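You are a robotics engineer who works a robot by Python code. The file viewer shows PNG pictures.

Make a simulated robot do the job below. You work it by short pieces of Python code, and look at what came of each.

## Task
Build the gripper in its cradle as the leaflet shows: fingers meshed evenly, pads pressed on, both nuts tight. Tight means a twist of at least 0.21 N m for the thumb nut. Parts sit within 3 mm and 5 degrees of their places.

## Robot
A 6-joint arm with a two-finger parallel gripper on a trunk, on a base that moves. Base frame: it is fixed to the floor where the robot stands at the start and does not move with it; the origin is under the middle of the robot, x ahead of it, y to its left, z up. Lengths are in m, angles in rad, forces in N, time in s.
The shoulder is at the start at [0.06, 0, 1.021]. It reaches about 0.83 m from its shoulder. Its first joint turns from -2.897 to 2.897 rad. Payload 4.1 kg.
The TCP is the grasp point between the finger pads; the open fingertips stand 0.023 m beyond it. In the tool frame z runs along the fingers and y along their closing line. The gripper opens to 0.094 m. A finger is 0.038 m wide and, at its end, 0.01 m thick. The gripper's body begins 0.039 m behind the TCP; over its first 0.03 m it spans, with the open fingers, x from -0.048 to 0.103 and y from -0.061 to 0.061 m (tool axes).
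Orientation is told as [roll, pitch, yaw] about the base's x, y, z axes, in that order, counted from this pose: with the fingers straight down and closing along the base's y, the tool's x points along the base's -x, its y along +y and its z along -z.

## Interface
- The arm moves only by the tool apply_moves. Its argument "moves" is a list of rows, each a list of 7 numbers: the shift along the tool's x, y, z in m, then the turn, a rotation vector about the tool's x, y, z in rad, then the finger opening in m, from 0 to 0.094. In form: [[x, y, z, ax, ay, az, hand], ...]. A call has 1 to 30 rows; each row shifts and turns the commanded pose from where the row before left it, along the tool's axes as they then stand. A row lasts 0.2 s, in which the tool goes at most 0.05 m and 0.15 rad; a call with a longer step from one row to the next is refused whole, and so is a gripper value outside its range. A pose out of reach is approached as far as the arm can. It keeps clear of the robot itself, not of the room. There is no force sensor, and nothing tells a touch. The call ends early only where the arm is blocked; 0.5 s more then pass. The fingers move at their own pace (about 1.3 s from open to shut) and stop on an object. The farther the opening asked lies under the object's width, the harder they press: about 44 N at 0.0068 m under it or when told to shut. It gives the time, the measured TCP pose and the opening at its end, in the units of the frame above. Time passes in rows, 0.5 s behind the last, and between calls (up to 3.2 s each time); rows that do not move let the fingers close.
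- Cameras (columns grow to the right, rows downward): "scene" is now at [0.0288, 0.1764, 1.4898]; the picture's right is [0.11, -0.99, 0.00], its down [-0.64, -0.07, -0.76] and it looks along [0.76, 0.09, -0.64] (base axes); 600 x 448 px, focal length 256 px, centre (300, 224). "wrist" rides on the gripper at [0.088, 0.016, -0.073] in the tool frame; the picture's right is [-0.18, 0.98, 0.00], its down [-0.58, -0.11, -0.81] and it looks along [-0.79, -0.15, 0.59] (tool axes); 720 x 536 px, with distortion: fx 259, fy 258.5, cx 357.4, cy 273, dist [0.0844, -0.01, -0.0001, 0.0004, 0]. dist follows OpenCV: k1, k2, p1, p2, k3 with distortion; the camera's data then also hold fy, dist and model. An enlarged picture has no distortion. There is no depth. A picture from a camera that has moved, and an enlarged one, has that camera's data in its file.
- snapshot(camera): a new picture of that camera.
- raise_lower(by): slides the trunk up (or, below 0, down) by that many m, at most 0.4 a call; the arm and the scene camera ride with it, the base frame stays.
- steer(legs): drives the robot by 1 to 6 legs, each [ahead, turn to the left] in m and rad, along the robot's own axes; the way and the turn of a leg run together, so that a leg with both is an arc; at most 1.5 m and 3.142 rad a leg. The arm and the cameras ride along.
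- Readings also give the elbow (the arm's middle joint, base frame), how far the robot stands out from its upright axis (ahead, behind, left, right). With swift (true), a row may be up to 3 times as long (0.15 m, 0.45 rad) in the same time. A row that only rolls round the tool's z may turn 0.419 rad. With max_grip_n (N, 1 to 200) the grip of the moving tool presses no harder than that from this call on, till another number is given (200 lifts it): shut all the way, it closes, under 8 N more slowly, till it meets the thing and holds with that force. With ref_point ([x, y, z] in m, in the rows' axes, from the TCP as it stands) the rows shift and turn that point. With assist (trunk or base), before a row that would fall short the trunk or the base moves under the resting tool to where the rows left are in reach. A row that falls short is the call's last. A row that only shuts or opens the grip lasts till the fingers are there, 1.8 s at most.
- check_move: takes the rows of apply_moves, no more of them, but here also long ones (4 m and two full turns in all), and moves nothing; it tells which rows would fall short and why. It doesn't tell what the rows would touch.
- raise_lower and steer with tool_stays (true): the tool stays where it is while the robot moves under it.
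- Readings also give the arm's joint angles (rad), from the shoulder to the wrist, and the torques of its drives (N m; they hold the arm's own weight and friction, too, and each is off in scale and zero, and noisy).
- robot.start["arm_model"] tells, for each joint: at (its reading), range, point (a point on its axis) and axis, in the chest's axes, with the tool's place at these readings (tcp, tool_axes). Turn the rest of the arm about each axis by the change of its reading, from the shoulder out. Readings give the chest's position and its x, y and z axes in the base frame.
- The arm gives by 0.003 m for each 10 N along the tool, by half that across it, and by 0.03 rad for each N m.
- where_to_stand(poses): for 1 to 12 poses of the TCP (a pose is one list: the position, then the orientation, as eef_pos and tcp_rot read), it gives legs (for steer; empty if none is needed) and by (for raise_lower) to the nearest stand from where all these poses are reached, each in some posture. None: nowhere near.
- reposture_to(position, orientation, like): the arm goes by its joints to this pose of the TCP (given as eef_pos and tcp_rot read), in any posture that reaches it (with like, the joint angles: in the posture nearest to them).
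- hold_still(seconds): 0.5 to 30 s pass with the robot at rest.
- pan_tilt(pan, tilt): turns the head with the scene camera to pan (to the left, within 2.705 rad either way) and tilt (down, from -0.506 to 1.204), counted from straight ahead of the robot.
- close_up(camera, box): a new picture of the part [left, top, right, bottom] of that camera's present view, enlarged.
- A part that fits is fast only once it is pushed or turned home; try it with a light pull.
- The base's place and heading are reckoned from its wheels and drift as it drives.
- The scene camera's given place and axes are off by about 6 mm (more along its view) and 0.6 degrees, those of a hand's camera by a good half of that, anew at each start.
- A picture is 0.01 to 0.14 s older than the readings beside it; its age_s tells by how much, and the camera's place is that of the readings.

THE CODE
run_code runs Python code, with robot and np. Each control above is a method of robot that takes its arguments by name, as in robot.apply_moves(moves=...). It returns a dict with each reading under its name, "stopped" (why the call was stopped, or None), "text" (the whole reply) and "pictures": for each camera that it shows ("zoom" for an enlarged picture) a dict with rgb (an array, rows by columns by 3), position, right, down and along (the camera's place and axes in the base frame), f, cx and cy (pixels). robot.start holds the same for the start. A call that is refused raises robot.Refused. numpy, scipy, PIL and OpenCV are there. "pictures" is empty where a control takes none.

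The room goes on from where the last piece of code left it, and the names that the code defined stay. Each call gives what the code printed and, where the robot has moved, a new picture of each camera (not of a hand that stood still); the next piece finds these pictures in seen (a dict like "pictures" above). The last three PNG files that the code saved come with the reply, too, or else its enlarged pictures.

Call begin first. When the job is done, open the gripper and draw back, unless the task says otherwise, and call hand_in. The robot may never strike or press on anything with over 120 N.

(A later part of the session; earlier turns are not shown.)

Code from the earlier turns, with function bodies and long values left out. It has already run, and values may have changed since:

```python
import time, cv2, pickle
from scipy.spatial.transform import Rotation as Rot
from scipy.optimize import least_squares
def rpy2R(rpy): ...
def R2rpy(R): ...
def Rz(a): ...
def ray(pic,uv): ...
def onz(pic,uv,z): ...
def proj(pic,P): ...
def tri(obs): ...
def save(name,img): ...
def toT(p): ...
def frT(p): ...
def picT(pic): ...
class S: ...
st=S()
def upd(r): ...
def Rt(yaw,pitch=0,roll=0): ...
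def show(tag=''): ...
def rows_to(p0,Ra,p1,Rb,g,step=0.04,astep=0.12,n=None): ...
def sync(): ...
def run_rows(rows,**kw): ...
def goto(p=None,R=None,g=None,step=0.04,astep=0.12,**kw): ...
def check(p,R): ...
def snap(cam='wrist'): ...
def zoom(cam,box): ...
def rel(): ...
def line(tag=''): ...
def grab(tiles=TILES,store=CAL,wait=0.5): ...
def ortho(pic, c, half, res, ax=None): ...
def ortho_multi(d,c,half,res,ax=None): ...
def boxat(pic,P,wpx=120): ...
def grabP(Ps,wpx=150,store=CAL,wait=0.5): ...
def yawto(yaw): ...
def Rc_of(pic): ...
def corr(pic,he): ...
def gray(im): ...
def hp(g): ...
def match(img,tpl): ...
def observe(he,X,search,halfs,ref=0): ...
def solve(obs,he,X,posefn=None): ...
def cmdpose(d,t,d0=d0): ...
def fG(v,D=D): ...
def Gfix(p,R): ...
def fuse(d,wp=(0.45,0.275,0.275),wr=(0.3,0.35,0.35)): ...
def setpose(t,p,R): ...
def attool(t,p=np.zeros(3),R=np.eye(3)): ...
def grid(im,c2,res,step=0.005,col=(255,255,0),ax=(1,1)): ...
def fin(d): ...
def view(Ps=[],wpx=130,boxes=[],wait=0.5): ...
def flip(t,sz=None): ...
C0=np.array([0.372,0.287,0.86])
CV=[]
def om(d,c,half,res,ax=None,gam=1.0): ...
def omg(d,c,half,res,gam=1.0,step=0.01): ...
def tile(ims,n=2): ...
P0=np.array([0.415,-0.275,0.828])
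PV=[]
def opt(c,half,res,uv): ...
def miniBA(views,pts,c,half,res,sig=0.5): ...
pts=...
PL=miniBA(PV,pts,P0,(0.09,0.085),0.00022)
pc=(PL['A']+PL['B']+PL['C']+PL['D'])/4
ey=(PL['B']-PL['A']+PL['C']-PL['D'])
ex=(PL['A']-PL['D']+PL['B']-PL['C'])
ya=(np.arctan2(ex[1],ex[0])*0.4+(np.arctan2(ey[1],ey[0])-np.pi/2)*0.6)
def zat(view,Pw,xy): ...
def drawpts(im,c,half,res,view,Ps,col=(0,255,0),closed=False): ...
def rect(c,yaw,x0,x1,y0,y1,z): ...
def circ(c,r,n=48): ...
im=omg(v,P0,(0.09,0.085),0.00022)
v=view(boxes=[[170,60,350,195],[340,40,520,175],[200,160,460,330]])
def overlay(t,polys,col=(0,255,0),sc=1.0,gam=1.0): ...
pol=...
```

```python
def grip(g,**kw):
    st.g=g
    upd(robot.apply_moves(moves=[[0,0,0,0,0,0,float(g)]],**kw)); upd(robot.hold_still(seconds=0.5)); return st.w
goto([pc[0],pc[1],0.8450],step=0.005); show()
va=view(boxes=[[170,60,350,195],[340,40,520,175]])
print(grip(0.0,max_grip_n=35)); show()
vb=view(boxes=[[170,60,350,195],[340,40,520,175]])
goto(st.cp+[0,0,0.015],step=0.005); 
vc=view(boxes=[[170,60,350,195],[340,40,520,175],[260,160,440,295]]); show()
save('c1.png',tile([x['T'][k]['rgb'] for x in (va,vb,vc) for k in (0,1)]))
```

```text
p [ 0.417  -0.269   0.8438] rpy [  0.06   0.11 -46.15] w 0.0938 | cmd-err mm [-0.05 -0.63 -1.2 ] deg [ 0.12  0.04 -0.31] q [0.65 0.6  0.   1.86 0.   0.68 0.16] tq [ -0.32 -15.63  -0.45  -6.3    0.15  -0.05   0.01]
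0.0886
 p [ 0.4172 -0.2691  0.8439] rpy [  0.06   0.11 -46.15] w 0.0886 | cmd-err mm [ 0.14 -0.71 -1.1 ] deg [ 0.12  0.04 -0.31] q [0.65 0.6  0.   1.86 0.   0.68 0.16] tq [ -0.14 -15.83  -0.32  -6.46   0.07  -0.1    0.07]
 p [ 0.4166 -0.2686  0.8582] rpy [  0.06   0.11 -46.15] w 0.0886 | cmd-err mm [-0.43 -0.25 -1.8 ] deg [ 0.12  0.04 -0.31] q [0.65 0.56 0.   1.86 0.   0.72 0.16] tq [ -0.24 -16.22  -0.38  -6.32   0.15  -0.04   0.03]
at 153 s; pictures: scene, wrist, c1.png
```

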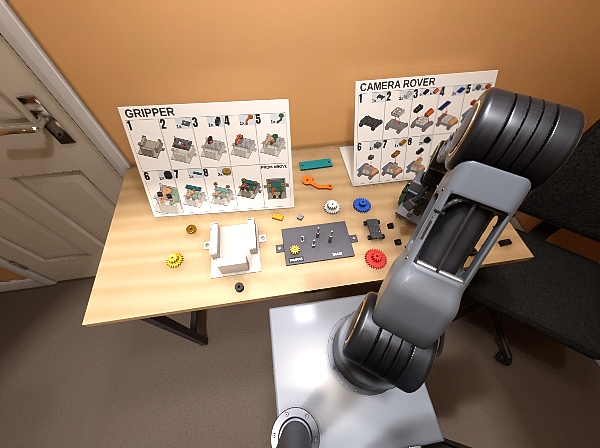

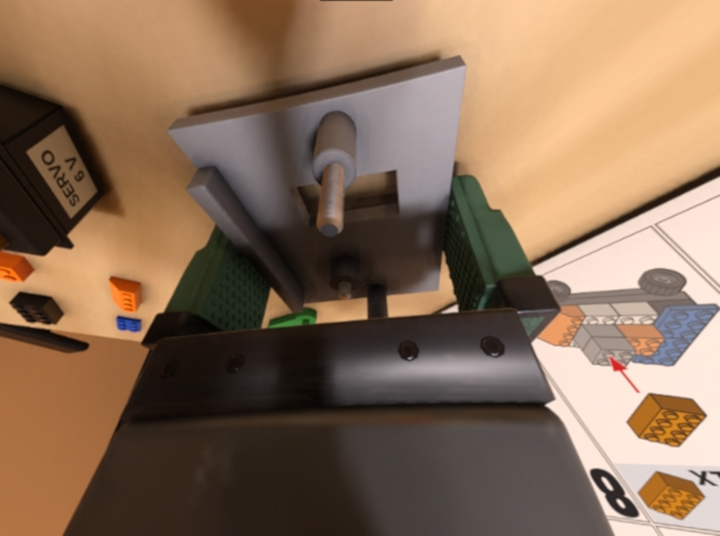

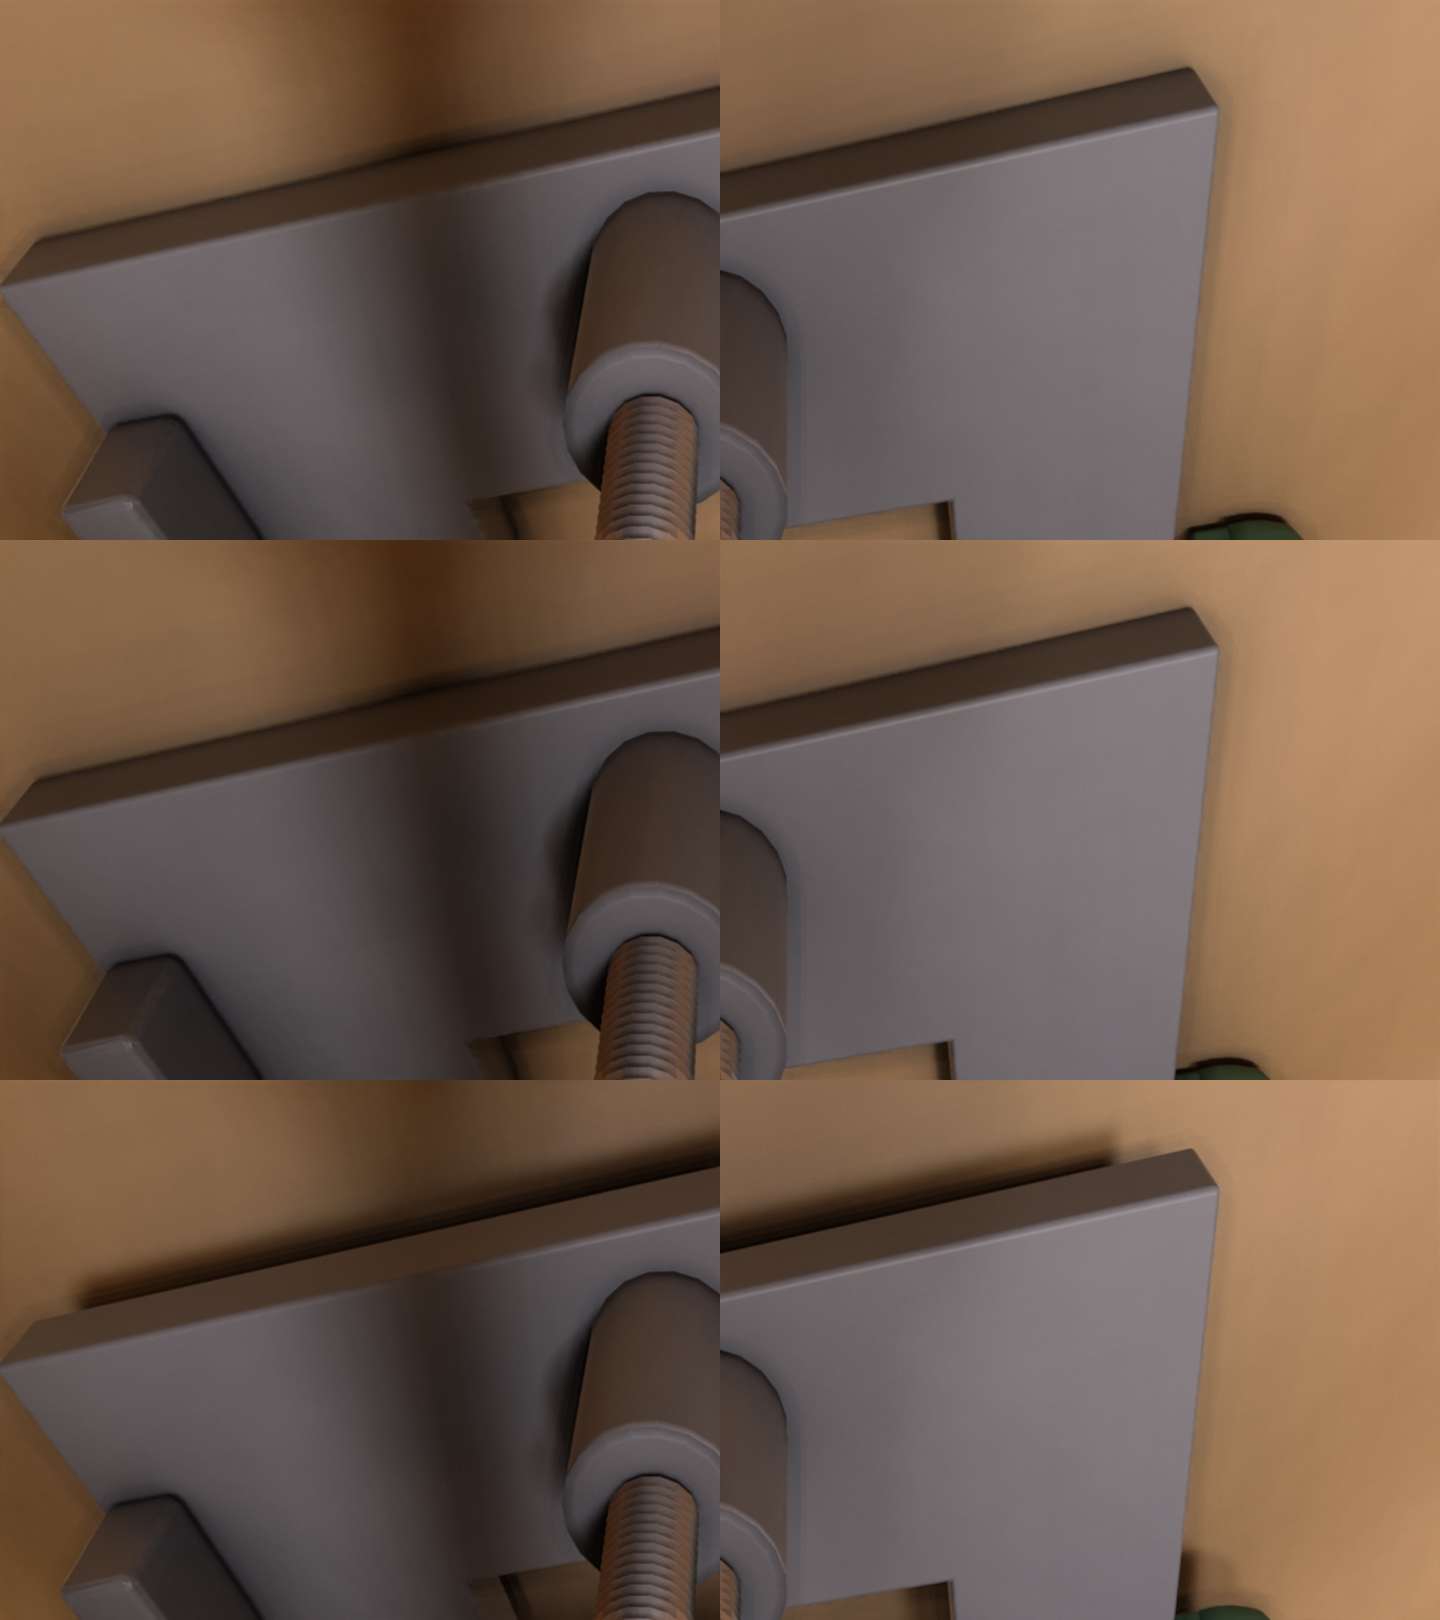

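```python
pts=dict(RLo=[(178,96),(180,100),None,None],RLi=[(260,95),(261,99),None,None],RRo=[(724,91),None,None,(727,93)],RRi=[(643,91),(647,96),None,(646,93)],
FLo=[None,(183,542),(183,538),None],FLi=[None,(265,541),(265,538),(262,537)],FRo=[(727,534),None,(731,534),(730,534)],FRi=[(646,535),None,(649,535),(647,535)],
bl=[None,(1081-819,660),(272,1469-773),(1129-819,1452-773)],br=[None,None,(624,1465-773),(1483-819,1447-773)])
CR=miniBA(CV,pts,C0,(0.09,0.085),0.00022)
cc=np.mean([CR[k] for k in ('RLo','RRo','FLo','FRo','RLi','RRi','FLi','FRi')],axis=0)
ey=CR['RLo']-CR['RRo']+CR['FLo']-CR['FRo']; ex=CR['RLo']-CR['FLo']+CR['RRo']-CR['FRo']
print(cc,np.degrees(np.arctan2(ey[1],ey[0]))-90,np.degrees(np.arctan2(ex[1],ex[0])))
cy=np.radians(0.45)
# plate in tool frame from its own corners
t0,t1=attool(vc['tiles'][0]),attool(vc['tiles'][1])
for zz in (0.0165,0.017,0.0175):
    a=onz(t0,(0,286),zz);b=onz(t1,(499,109),zz); print(zz,a*1000,b*1000,np.linalg.norm(a-b)*1000)
goto(st.cp+[0,0,0.11]); 
goto([cc[0],cc[1],0.97],Rt(0.45-90),step=0.03); st.yaw=-90
goto([cc[0],cc[1],0.905],step=0.015)
v=view(boxes=[[130,40,370,220],[330,10,570,190]]); show()
save('c1.png',np.hstack([t['rgb'] for t in v['T']]))
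```

```text
view offsets [[-0.34, -0.51, -0.13], [0.27, 0.18, 0.16], [0.15, 0.18, 0.14], [-0.1, 0.03, -0.17]]
RLo [434.8 337.2 860.8] [0.01, 0.01]
RLi [434.8 319.2 861.2] [0.04, 0.04]
RRo [436.2 217.4 860.3] [0.01, 0.01]
RRi [436.4 234.9 859.8] [0.2, 0.15, 0.04]
FLo [338.  337.6 858.8] [0.11, 0.11]
FLi [338.3 319.2 859.2] [0.15, 0.08, 0.23]
FRo [339.2 216.2 859.4] [0.1, 0.01, 0.1]
FRi [339.  234.3 859.3] [0.11, 0.05, 0.06]
bl [313.6 312.4 874.4] [0.29, 0.09, 0.21]
br [314.4 240.7 874.5] [0.0, 0.0]
[0.3871 0.277  0.8599] 0.6233075915901338 0.22971770726414317
0.0165 [ 56.558  -44.4819  16.5   ] [56.7919 43.9337 16.5   ] 88.4159118552848
0.017 [ 56.3765 -44.863   17.    ] [56.6117 44.07   17.    ] 88.93329919595395
0.0175 [ 56.195  -45.2441  17.5   ] [56.4316 44.2063 17.5   ] 89.45068653662315
 p [0.3854 0.276  0.904 ] rpy [ -0.    -0.17 -89.3 ] w 0.0 | cmd-err mm [-1.68 -1.04 -1.  ] deg [-0.17 -0.    0.25] q [-0.71  0.42  0.    1.92  0.    0.8   2.26] tq [ -0.39 -14.66  -0.48  -7.06   0.12  -0.03   0.04]
at 162 s; pictures: scene, wrist, c1.png
```

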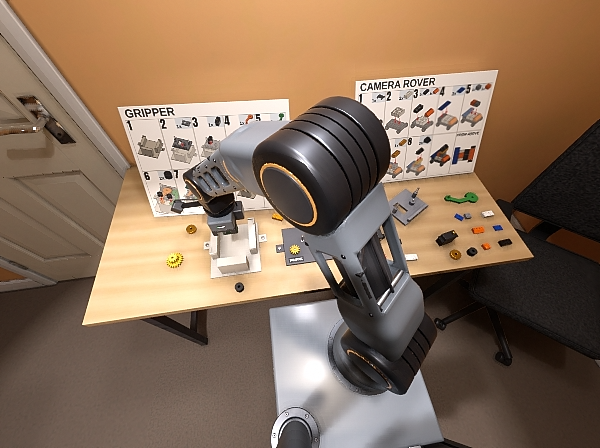

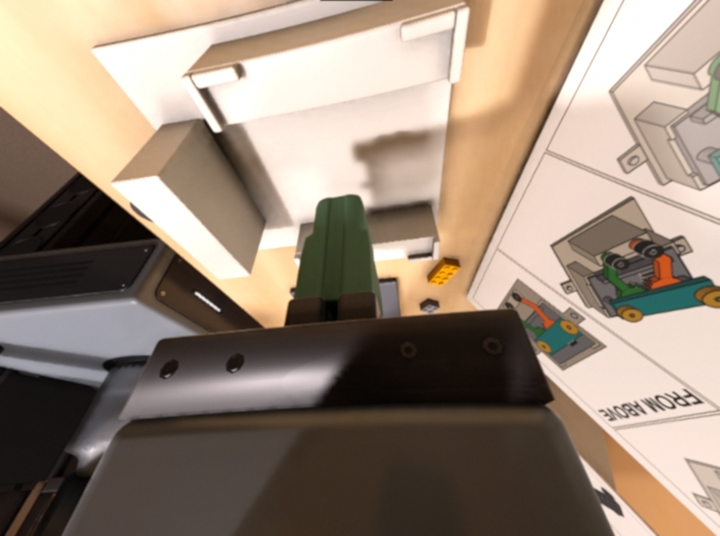

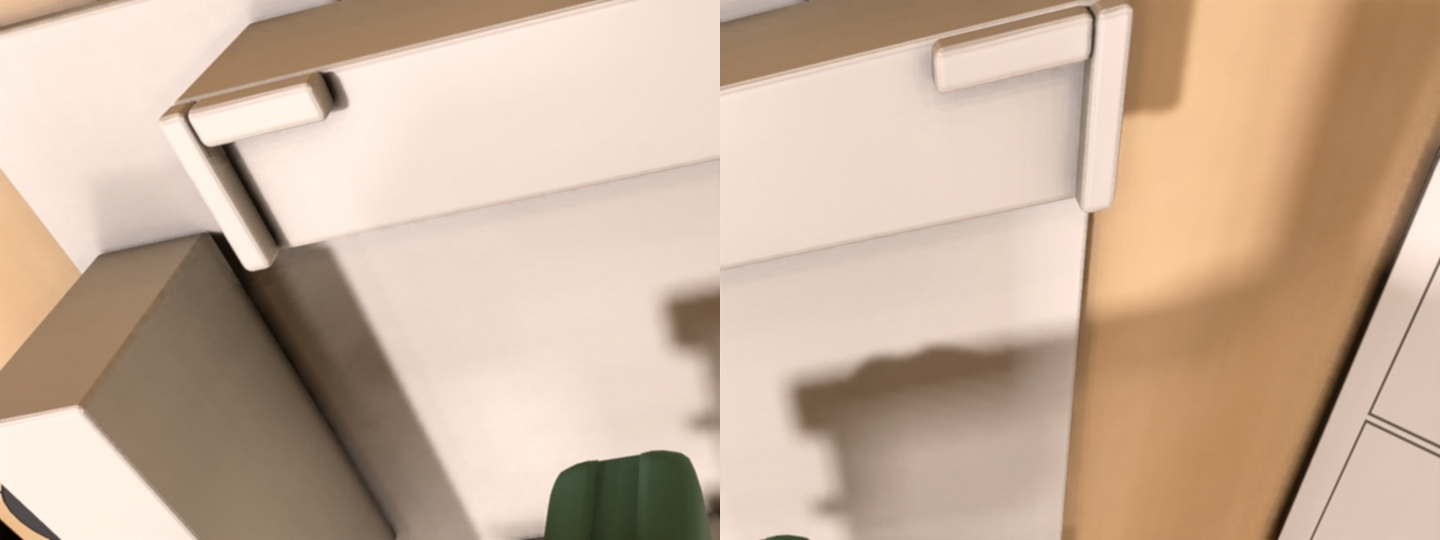

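```python
z=zoom('scene',[360,170,480,260]); save('c1.png',cv2.resize(z['rgb'],None,fx=2,fy=2,interpolation=cv2.INTER_CUBIC))
goto([cc[0],cc[1],0.98],g=0.094)
goto([0.40,-0.27,0.98],Rt(-46)); st.yaw=-46
v=view(boxes=[[150,0,390,180],[330,0,570,180],[240,120,480,300]])
im=omg(v,P0,(0.11,0.11),0.00025)
drawpts(im,P0,(0.11,0.11),0.00025,v,rect(pc,ya,-.0445,.0445,-.056,.056,pc[2]))
save('c2.png',im)
```

```text
at 167 s; pictures: scene, wrist, c1.png, c2.png
```

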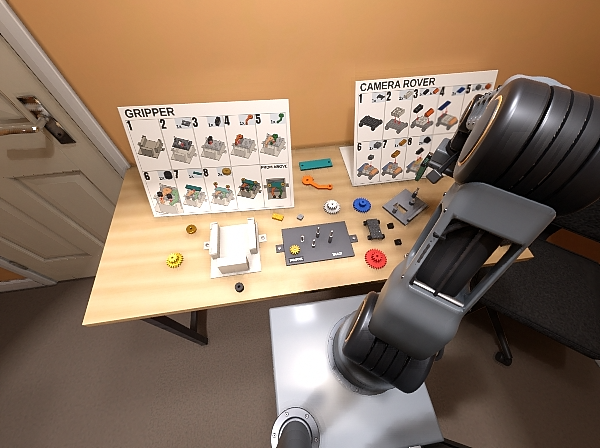

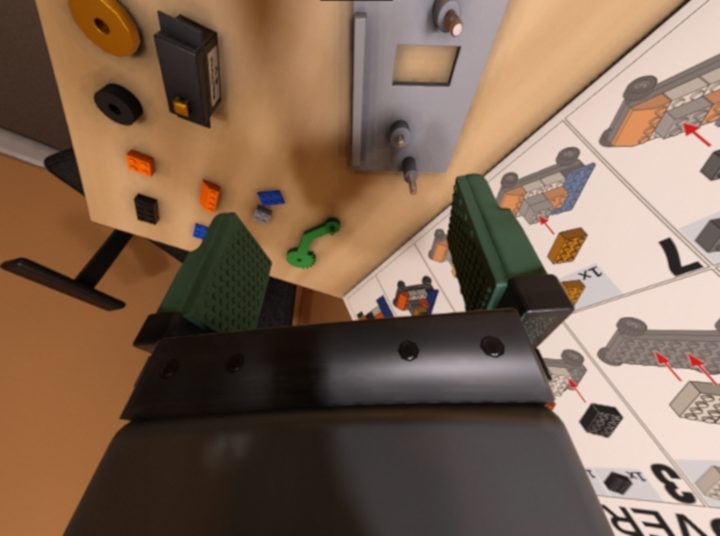

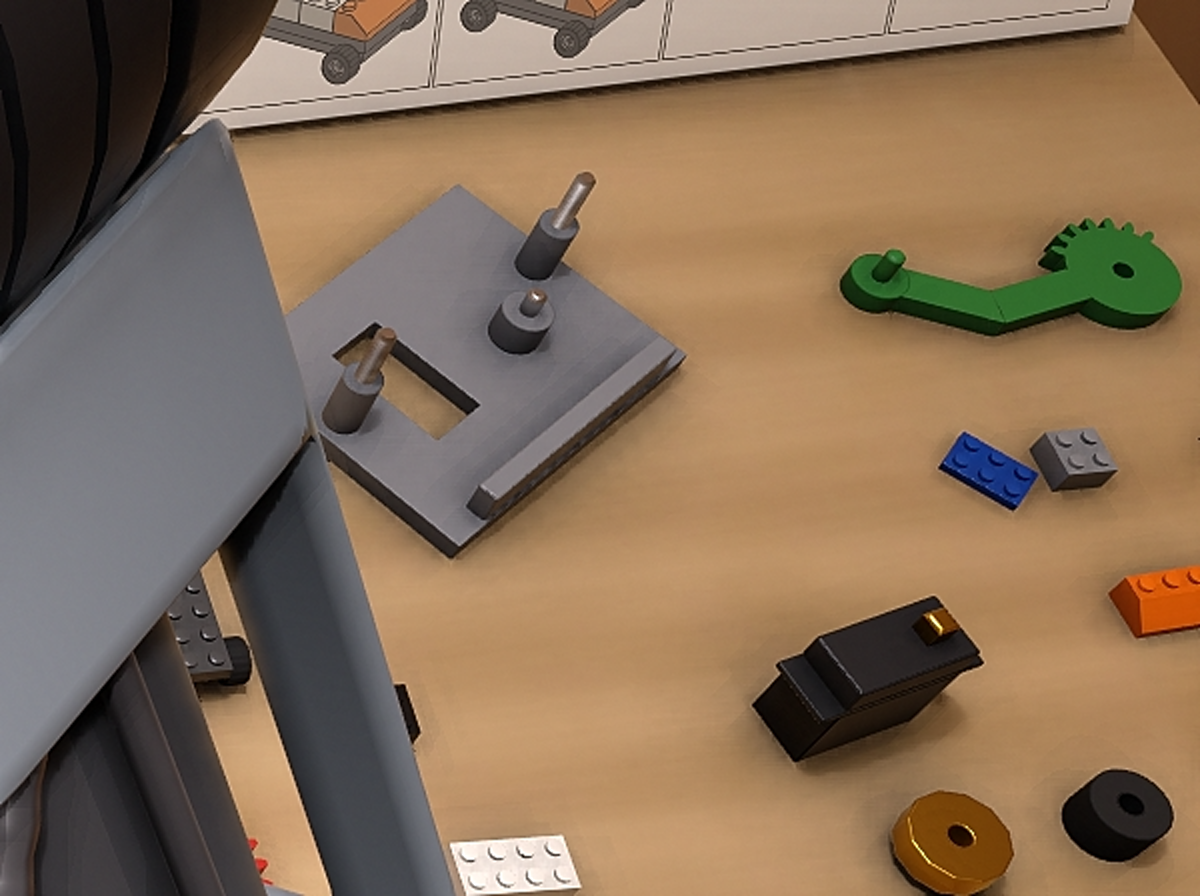

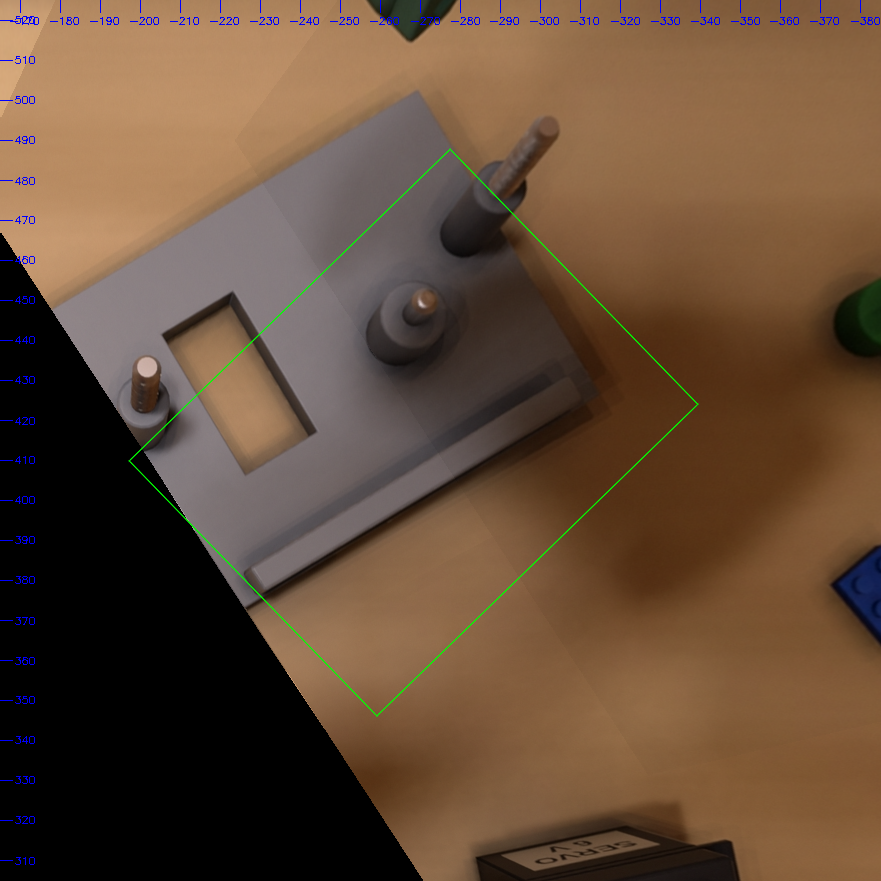

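```python
def fit2d(A,B):
    A=np.array(A,float)[:,:2];B=np.array(B,float)[:,:2];a=A-A.mean(0);b=B-B.mean(0)
    th=np.arctan2((a[:,0]*b[:,1]-a[:,1]*b[:,0]).sum(),(a*b).sum()); R=Rz(th)[:2,:2]; t=B.mean(0)-R@A.mean(0)
    return t,th,np.linalg.norm(A@R.T+t-B,axis=1)*1000
PM=dict(A=(.0445,-.056),B=(.0445,.056),C=(-.0445,.056),D=(-.0445,-.056),h1=(.025,.0098),h2=(.025,.0305),h3=(-.0158,.0305),h4=(-.0158,.0098))
ob=dict(A=(417,91),h1=(233,292),h2=(162,335),h3=(246,475),h4=(317,432))
t,ya,e=fit2d([PM[k] for k in ob],[opt(P0,(0.11,0.11),0.00025,ob[k]) for k in ob]); pc=np.r_[t,0.8277]; print(pc,np.degrees(ya),e)
HIST=[]
_upd0=upd
def upd(r):
    _upd0(r); HIST.append((r['time'],st.w,st.p.copy(),st.tq.copy())); return r
goto([pc[0],pc[1],0.90],Rt(np.degrees(ya)-90),g=0.094,max_grip_n=200); st.yaw=-60
goto([pc[0],pc[1],0.857],step=0.015)
v=view(boxes=[[170,60,350,195],[340,40,520,175]])
pol=[rect(pc,ya,-.0445,.0445,-.056,.056,pc[2]),rect(pc,ya,-.0158,.025,.0098,.0305,pc[2])]
save('c1.png',np.hstack([overlay(t,pol,gam=0.7) for t in v['T'][:2]])); print((v['fp']-st.cp)*1000)
```

```text
[ 0.4355 -0.2445  0.8277] 31.074055585809376 [0.3482 0.1591 0.0956 0.0153 0.0825]
[ 0.3432 -0.0649 -0.1684]
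at 169 s; pictures: scene, wrist, c1.png
```

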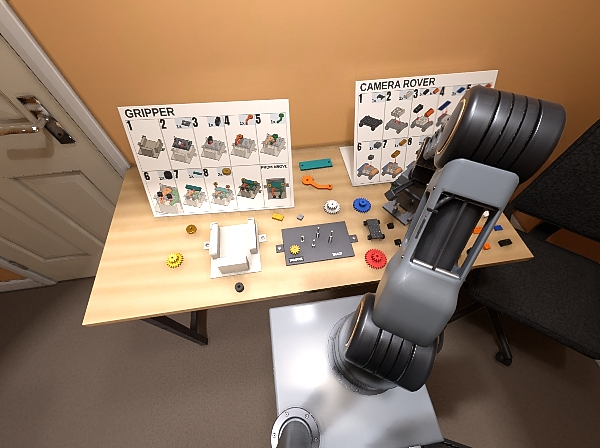

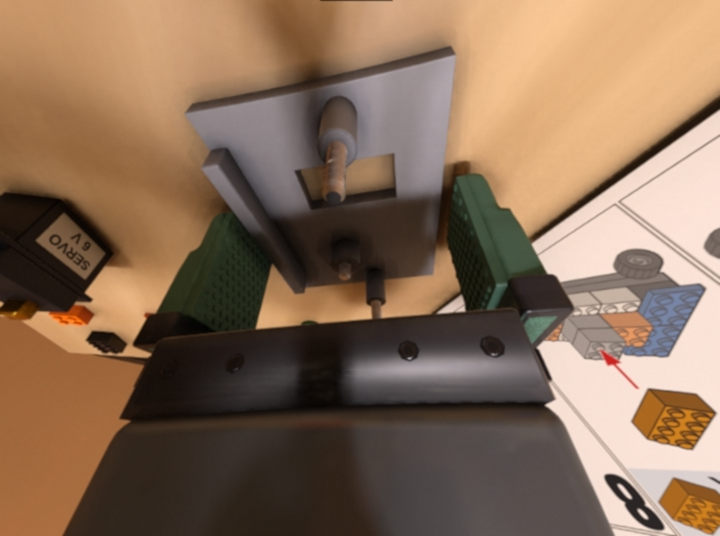

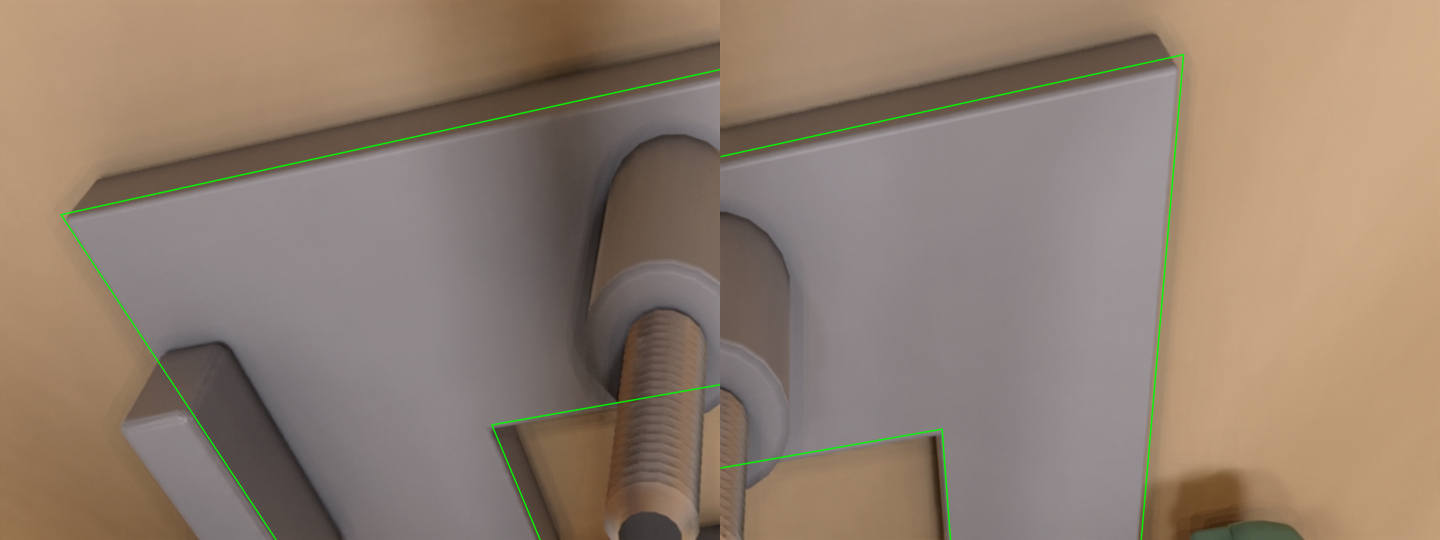

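```python
goto([pc[0],pc[1],0.8443],Rt(np.degrees(ya)-90-0.3),step=0.005); show()
B2=[[160,80,340,215],[340,40,520,175]]
print(grip(0.0)); show()
va=view(boxes=B2)
goto(st.cp+[0,0,0.005],step=0.005); show()
vb=view(boxes=B2,wait=4); show()
goto(st.cp+[0,0.02,0],step=0.02); print(st.w); goto(st.cp+[0,-0.02,0],step=0.02); 
vc=view(boxes=B2); show()
save('c1.png',tile([x['T'][k]['rgb'] for x in (va,vb,vc) for k in (0,1)]))
```

```text
p [ 0.4357 -0.2444  0.8428] rpy [ -0.23   0.   -59.39] w 0.0937 | cmd-err mm [ 0.16  0.03 -1.5 ] deg [-0.12  0.2  -0.16] q [ 0.58  0.6   0.    1.86 -0.    0.69  0.46] tq [ -0.01 -16.36  -0.31  -5.58   0.26  -0.06  -0.02]
0.0885
 p [ 0.4356 -0.2443  0.8427] rpy [ -0.11   0.   -59.39] w 0.0885 | cmd-err mm [ 0.11  0.16 -1.6 ] deg [-0.06  0.1  -0.16] q [ 0.58  0.6   0.    1.86 -0.    0.69  0.46] tq [ -0.2  -15.95  -0.31  -6.24   0.15  -0.01   0.  ]
 p [ 0.4362 -0.2445  0.8476] rpy [ -0.11   0.   -59.39] w 0.0885 | cmd-err mm [ 0.66 -0.07 -1.7 ] deg [-0.06  0.1  -0.16] q [ 0.58  0.59  0.    1.85 -0.    0.7   0.46] tq [ -0.31 -16.25  -0.32  -6.9    0.17   0.04   0.  ]
 p [ 0.4364 -0.2446  0.8475] rpy [ -0.11   0.   -59.39] w 0.0885 | cmd-err mm [ 0.85 -0.15 -1.8 ] deg [-0.06  0.1  -0.16] q [ 0.58  0.59  0.    1.85 -0.    0.7   0.46] tq [ -0.12 -16.53  -0.44  -6.48   0.12  -0.04   0.02]
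0.0885
 p [ 0.4351 -0.2457  0.8482] rpy [ -0.11   0.   -59.39] w 0.0885 | cmd-err mm [-0.38 -1.26 -1.1 ] deg [-0.06  0.1  -0.16] q [ 0.58  0.59  0.    1.86 -0.    0.7   0.46] tq [ -0.02 -16.79  -0.3   -6.51   0.13  -0.01   0.  ]
at 179 s; pictures: scene, wrist, c1.png
```

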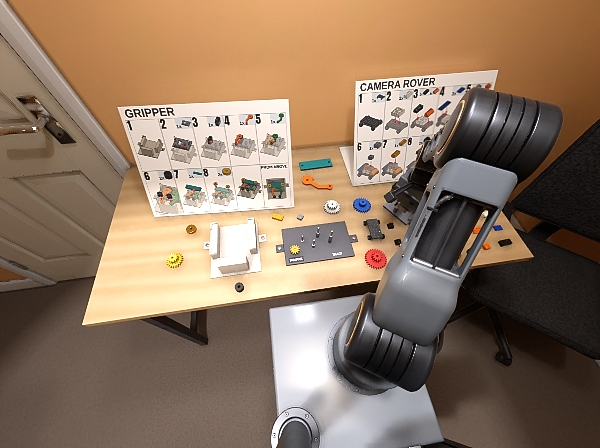

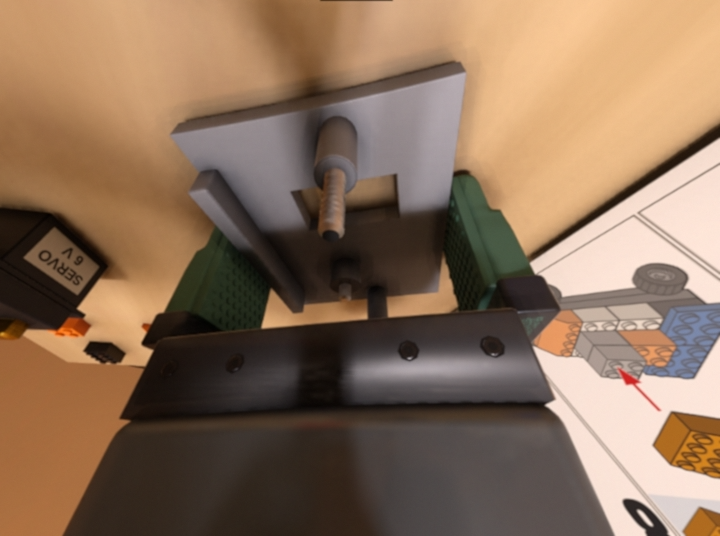

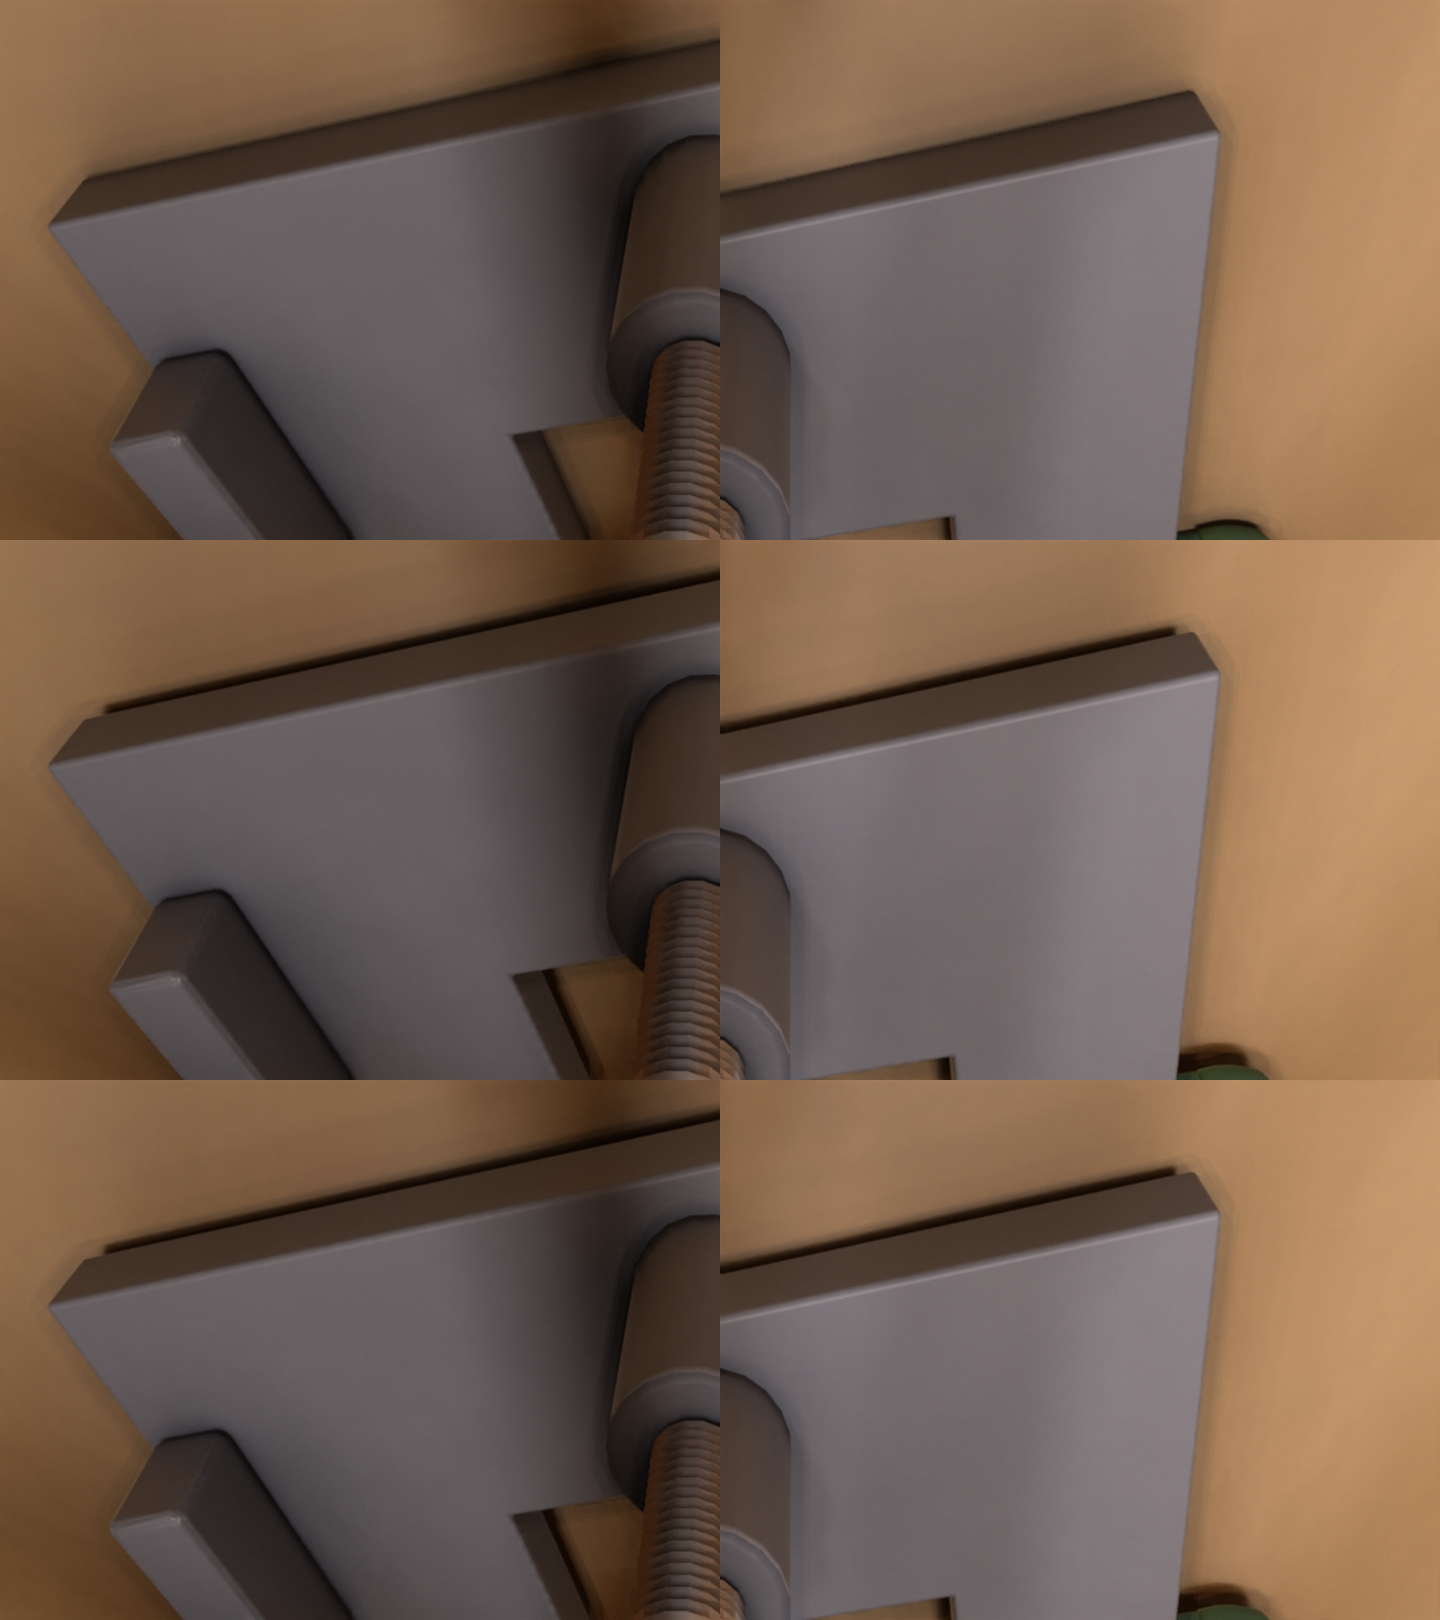

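```python
def rows_smooth(p0,Ra,p1,Rb,g,step,astep,ramp=3):
    rv=Rot.from_matrix(Ra.T@Rb).as_rotvec(); d=np.asarray(p1)-p0
    L=max(np.linalg.norm(d)/step,np.linalg.norm(rv)/astep,1e-9)
    n=1
    while True:
        wts=np.array([min(1,(i+1)/(ramp+1),(n-i)/(ramp+1)) for i in range(n)])
        if wts.sum()>=L: break
        n+=1
    wts/=wts.sum(); rows=[];R=Ra.copy()
    for w_ in wts:
        rows.append([*map(float,R.T@d*w_),*map(float,rv*w_),float(g)]); R=R@Rot.from_rotvec(rv*w_).as_matrix()
    return rows
def glide(p=None,R=None,step=0.012,astep=0.06,hold=True,**kw):
    p=st.cp.copy() if p is None else np.array(p,float); R=st.cR.copy() if R is None else R
    p0,Ra=st.cp.copy(),st.cR.copy(); w0=st.w
    rv=Rot.from_matrix(Ra.T@R).as_rotvec()
    k=int(np.ceil(max(np.linalg.norm(p-p0)/step,np.linalg.norm(rv)/astep,1e-6)/24))
    for j in range(1,k+1):
        pj=p0+(p-p0)*j/k; Rj=Ra@Rot.from_rotvec(rv*j/k).as_matrix()
        if not run_rows(rows_smooth(st.cp,st.cR,pj,Rj,st.g,step,astep),**kw): raise RuntimeError('stopped')
        st.cp,st.cR=pj,Rj
        if hold and abs(st.w-w0)>0.002: raise RuntimeError('grip width changed %s -> %s'%(w0,st.w))
glide(st.cp+[0,0,0.03],step=0.005); print(st.w)
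glide([st.cp[0],st.cp[1],0.925],step=0.006); print(st.w)
vd=view(boxes=B2); show()
save('c1.png',tile([x['T'][k]['rgb'] for x in (vc,vd) for k in (0,1)]))
```

```text
0.0885
0.0885
 p [ 0.4373 -0.2446  0.9238] rpy [ -0.11   0.   -59.39] w 0.0885 | cmd-err mm [ 1.74 -0.09 -1.2 ] deg [-0.06  0.1  -0.16] q [ 0.58  0.44  0.    1.82 -0.    0.88  0.46] tq [ -0.07 -15.56  -0.61  -7.52   0.16  -0.03  -0.01]
at 184 s; pictures: scene, wrist, c1.png
```

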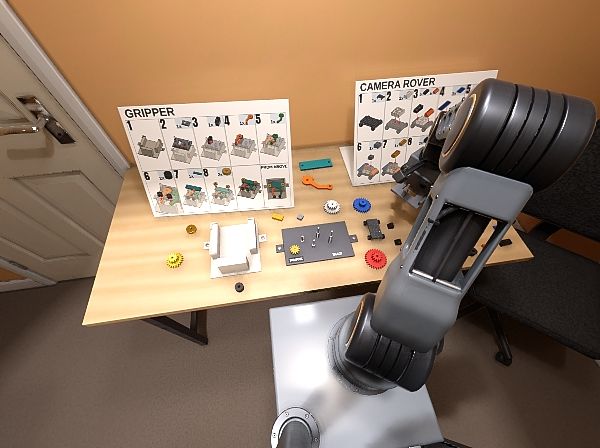

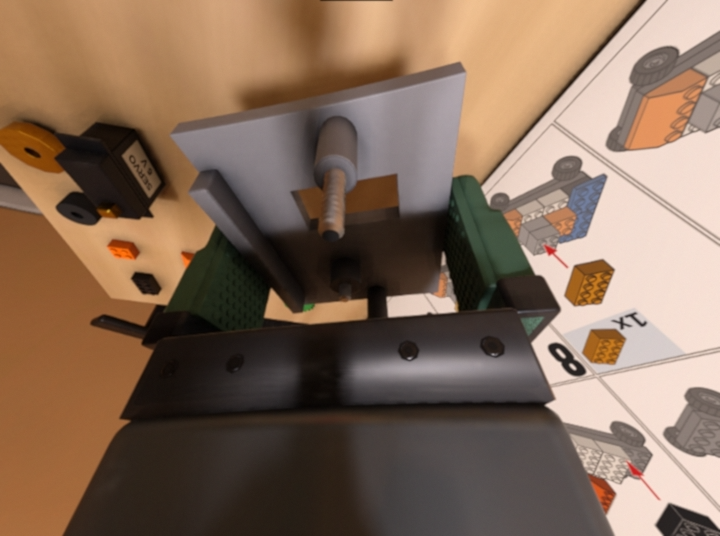

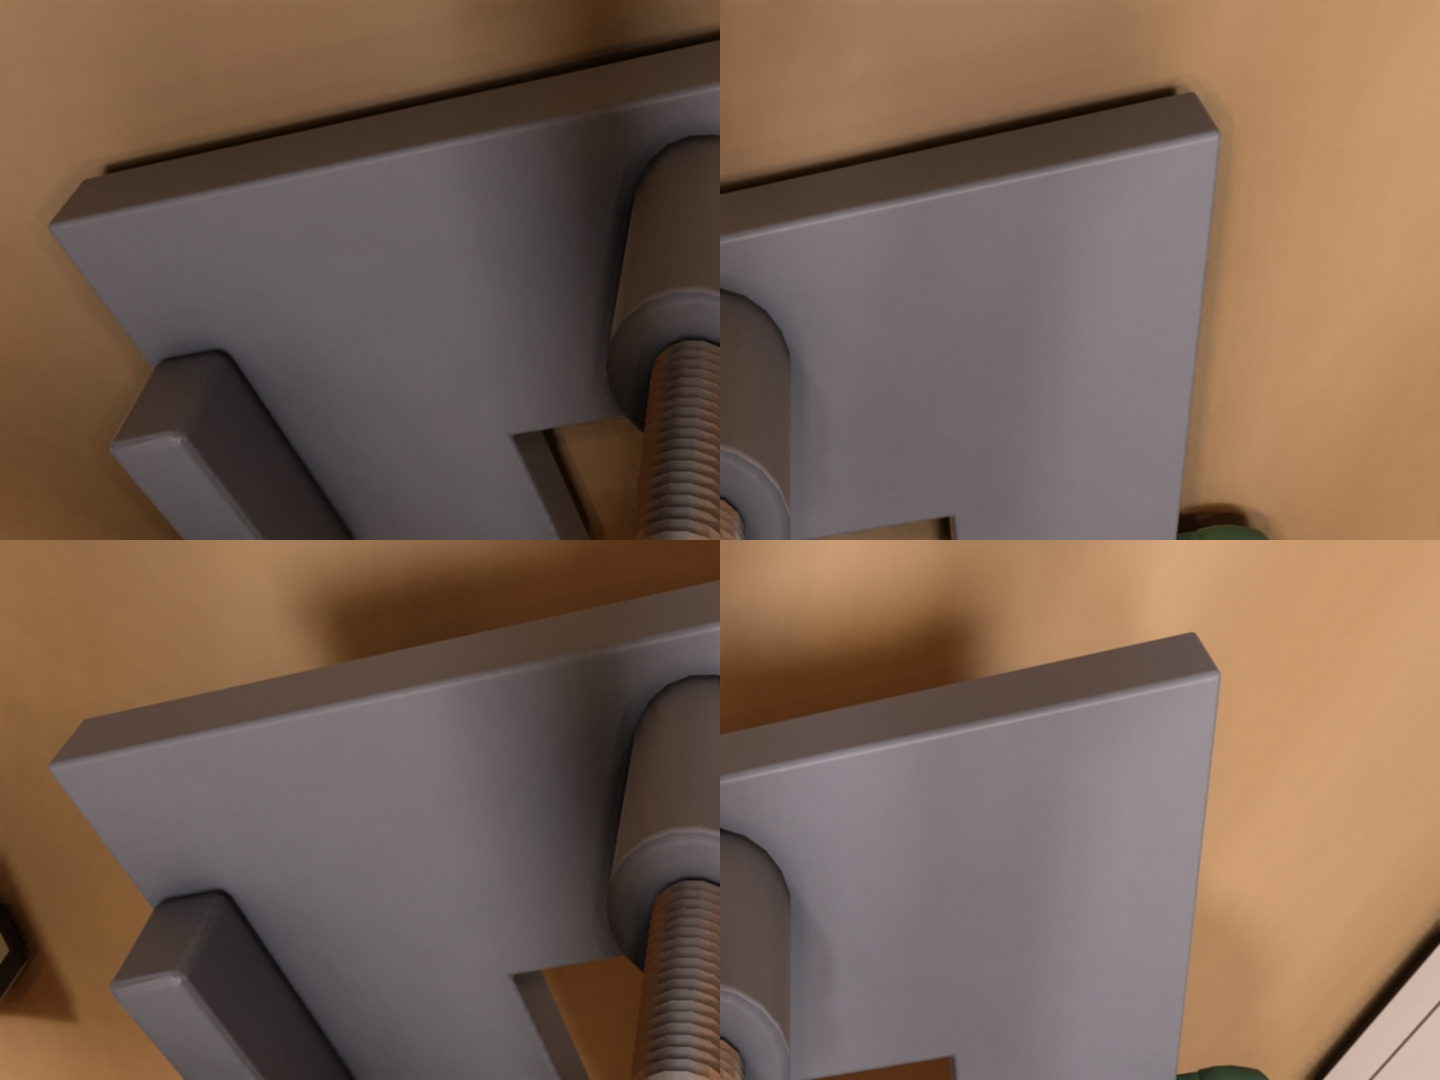

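```python
t0,t1=attool(vd['tiles'][0]),attool(vd['tiles'][1])
for zz in (0.0155,0.016,0.0165):
    a=onz(t0,(49,226),zz);b=onz(t1,(500,134),zz); print(zz,a*1000,b*1000,np.linalg.norm(a-b)*1000)
glide(st.cp+[0,0,0.01],step=0.005)
glide([cc[0],cc[1],0.935],Rt(0.45-90),step=0.010); st.yaw=-90
glide([cc[0],cc[1],0.900],step=0.005)
v=view(boxes=[[130,40,370,220],[330,10,570,190]]); show()
save('c1.png',np.hstack([t['rgb'] for t in v['T']]))
```

```text
0.0155 [ 55.6486 -44.1378  15.5   ] [55.6962 43.9101 15.5   ] 88.04791014472173
0.016 [ 55.4596 -44.5214  16.    ] [55.5075 44.0479 16.    ] 88.56924547583067
0.0165 [ 55.2705 -44.9049  16.5   ] [55.3187 44.1856 16.5   ] 89.09058080693961
 p [0.3873 0.2768 0.8988] rpy [  0.23   0.06 -89.53] w 0.0885 | cmd-err mm [ 0.19 -0.2  -1.2 ] deg [ 0.06 -0.23  0.02] q [-0.7   0.43  0.    1.92  0.    0.78  2.27] tq [  0.11 -15.3   -0.55  -7.05   0.17  -0.1   -0.01]
at 202 s; pictures: scene, wrist, c1.png
```

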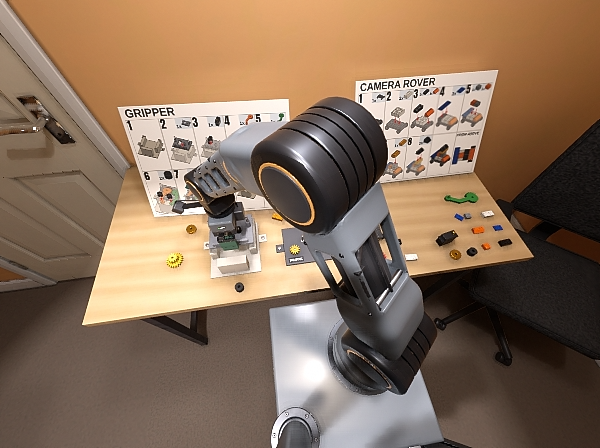

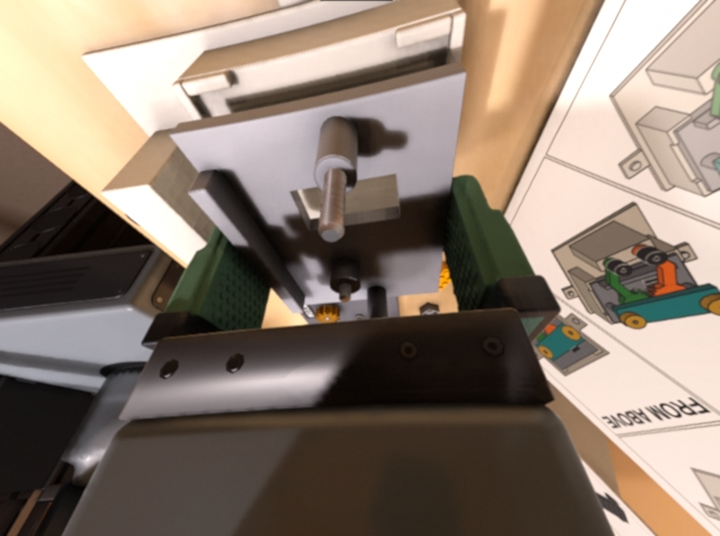

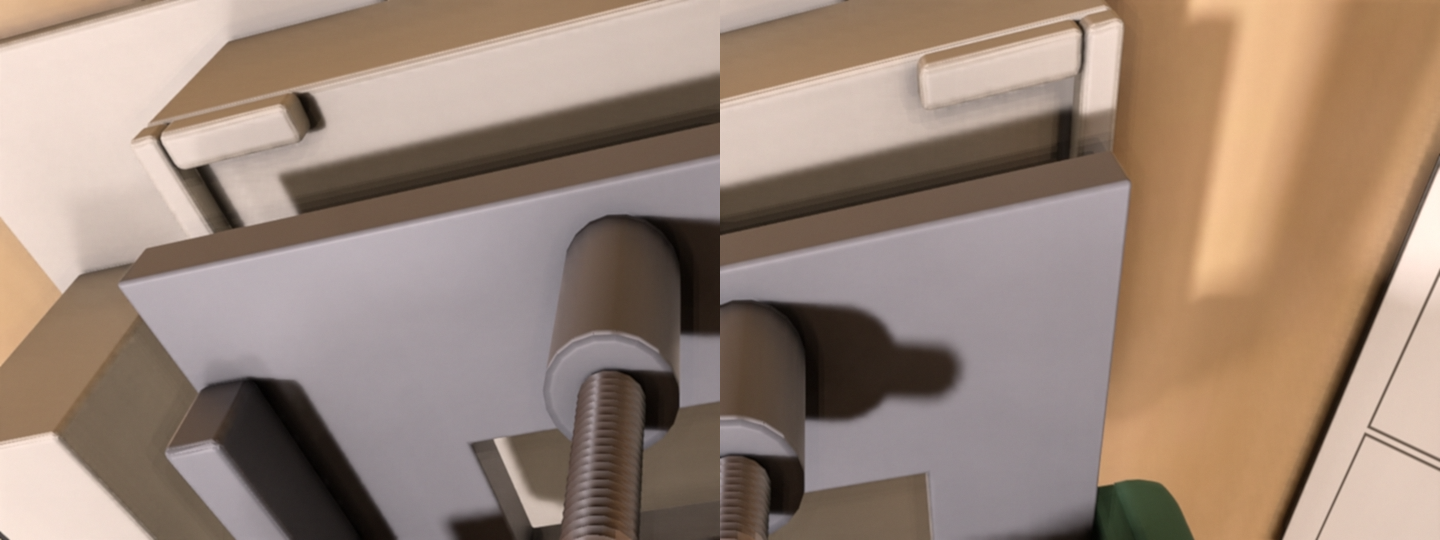

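```python
def toW(d,Pt): return d['fp']+np.atleast_2d(Pt)@d['fR'].T
platebot=np.array([[55.4,-44.75,24.3],[55.4,44.15,24.3],[-56.6,44.15,24.3],[-56.6,-44.75,24.3],[55.4,-44.75,24.3]])/1000
glide([cc[0],cc[1]+0.0005,0.8885],step=0.003)
B3=[[140,80,260,170],[385,25,505,115]]
v=view(boxes=B3); show()
def cmp_plate(v):
    Pw=toW(v,platebot); print('bottom z',Pw[:,2]); Pw[:,2]=0.86
    ims=[]
    for c in ([0.348,0.331,0.86],[0.426,0.331,0.86]):
        im=omg(v,c,(0.014,0.016),0.00005,step=0.005); drawpts(im,c,(0.014,0.016),0.00005,v,Pw); ims.append(im)
    save('c1.png',np.hstack(ims))
cmp_plate(v)
```

```text
p [0.3882 0.2762 0.8871] rpy [  0.23   0.06 -89.53] w 0.0885 | cmd-err mm [ 1.12 -1.31 -1.4 ] deg [ 0.06 -0.23  0.02] q [-0.7   0.46  0.    1.93  0.    0.75  2.27] tq [  0.05 -15.54  -0.45  -7.04   0.17  -0.04   0.03]
bottom z [0.8635 0.8638 0.8636 0.8634 0.8635]
at 204 s; pictures: scene, wrist, c1.png
```

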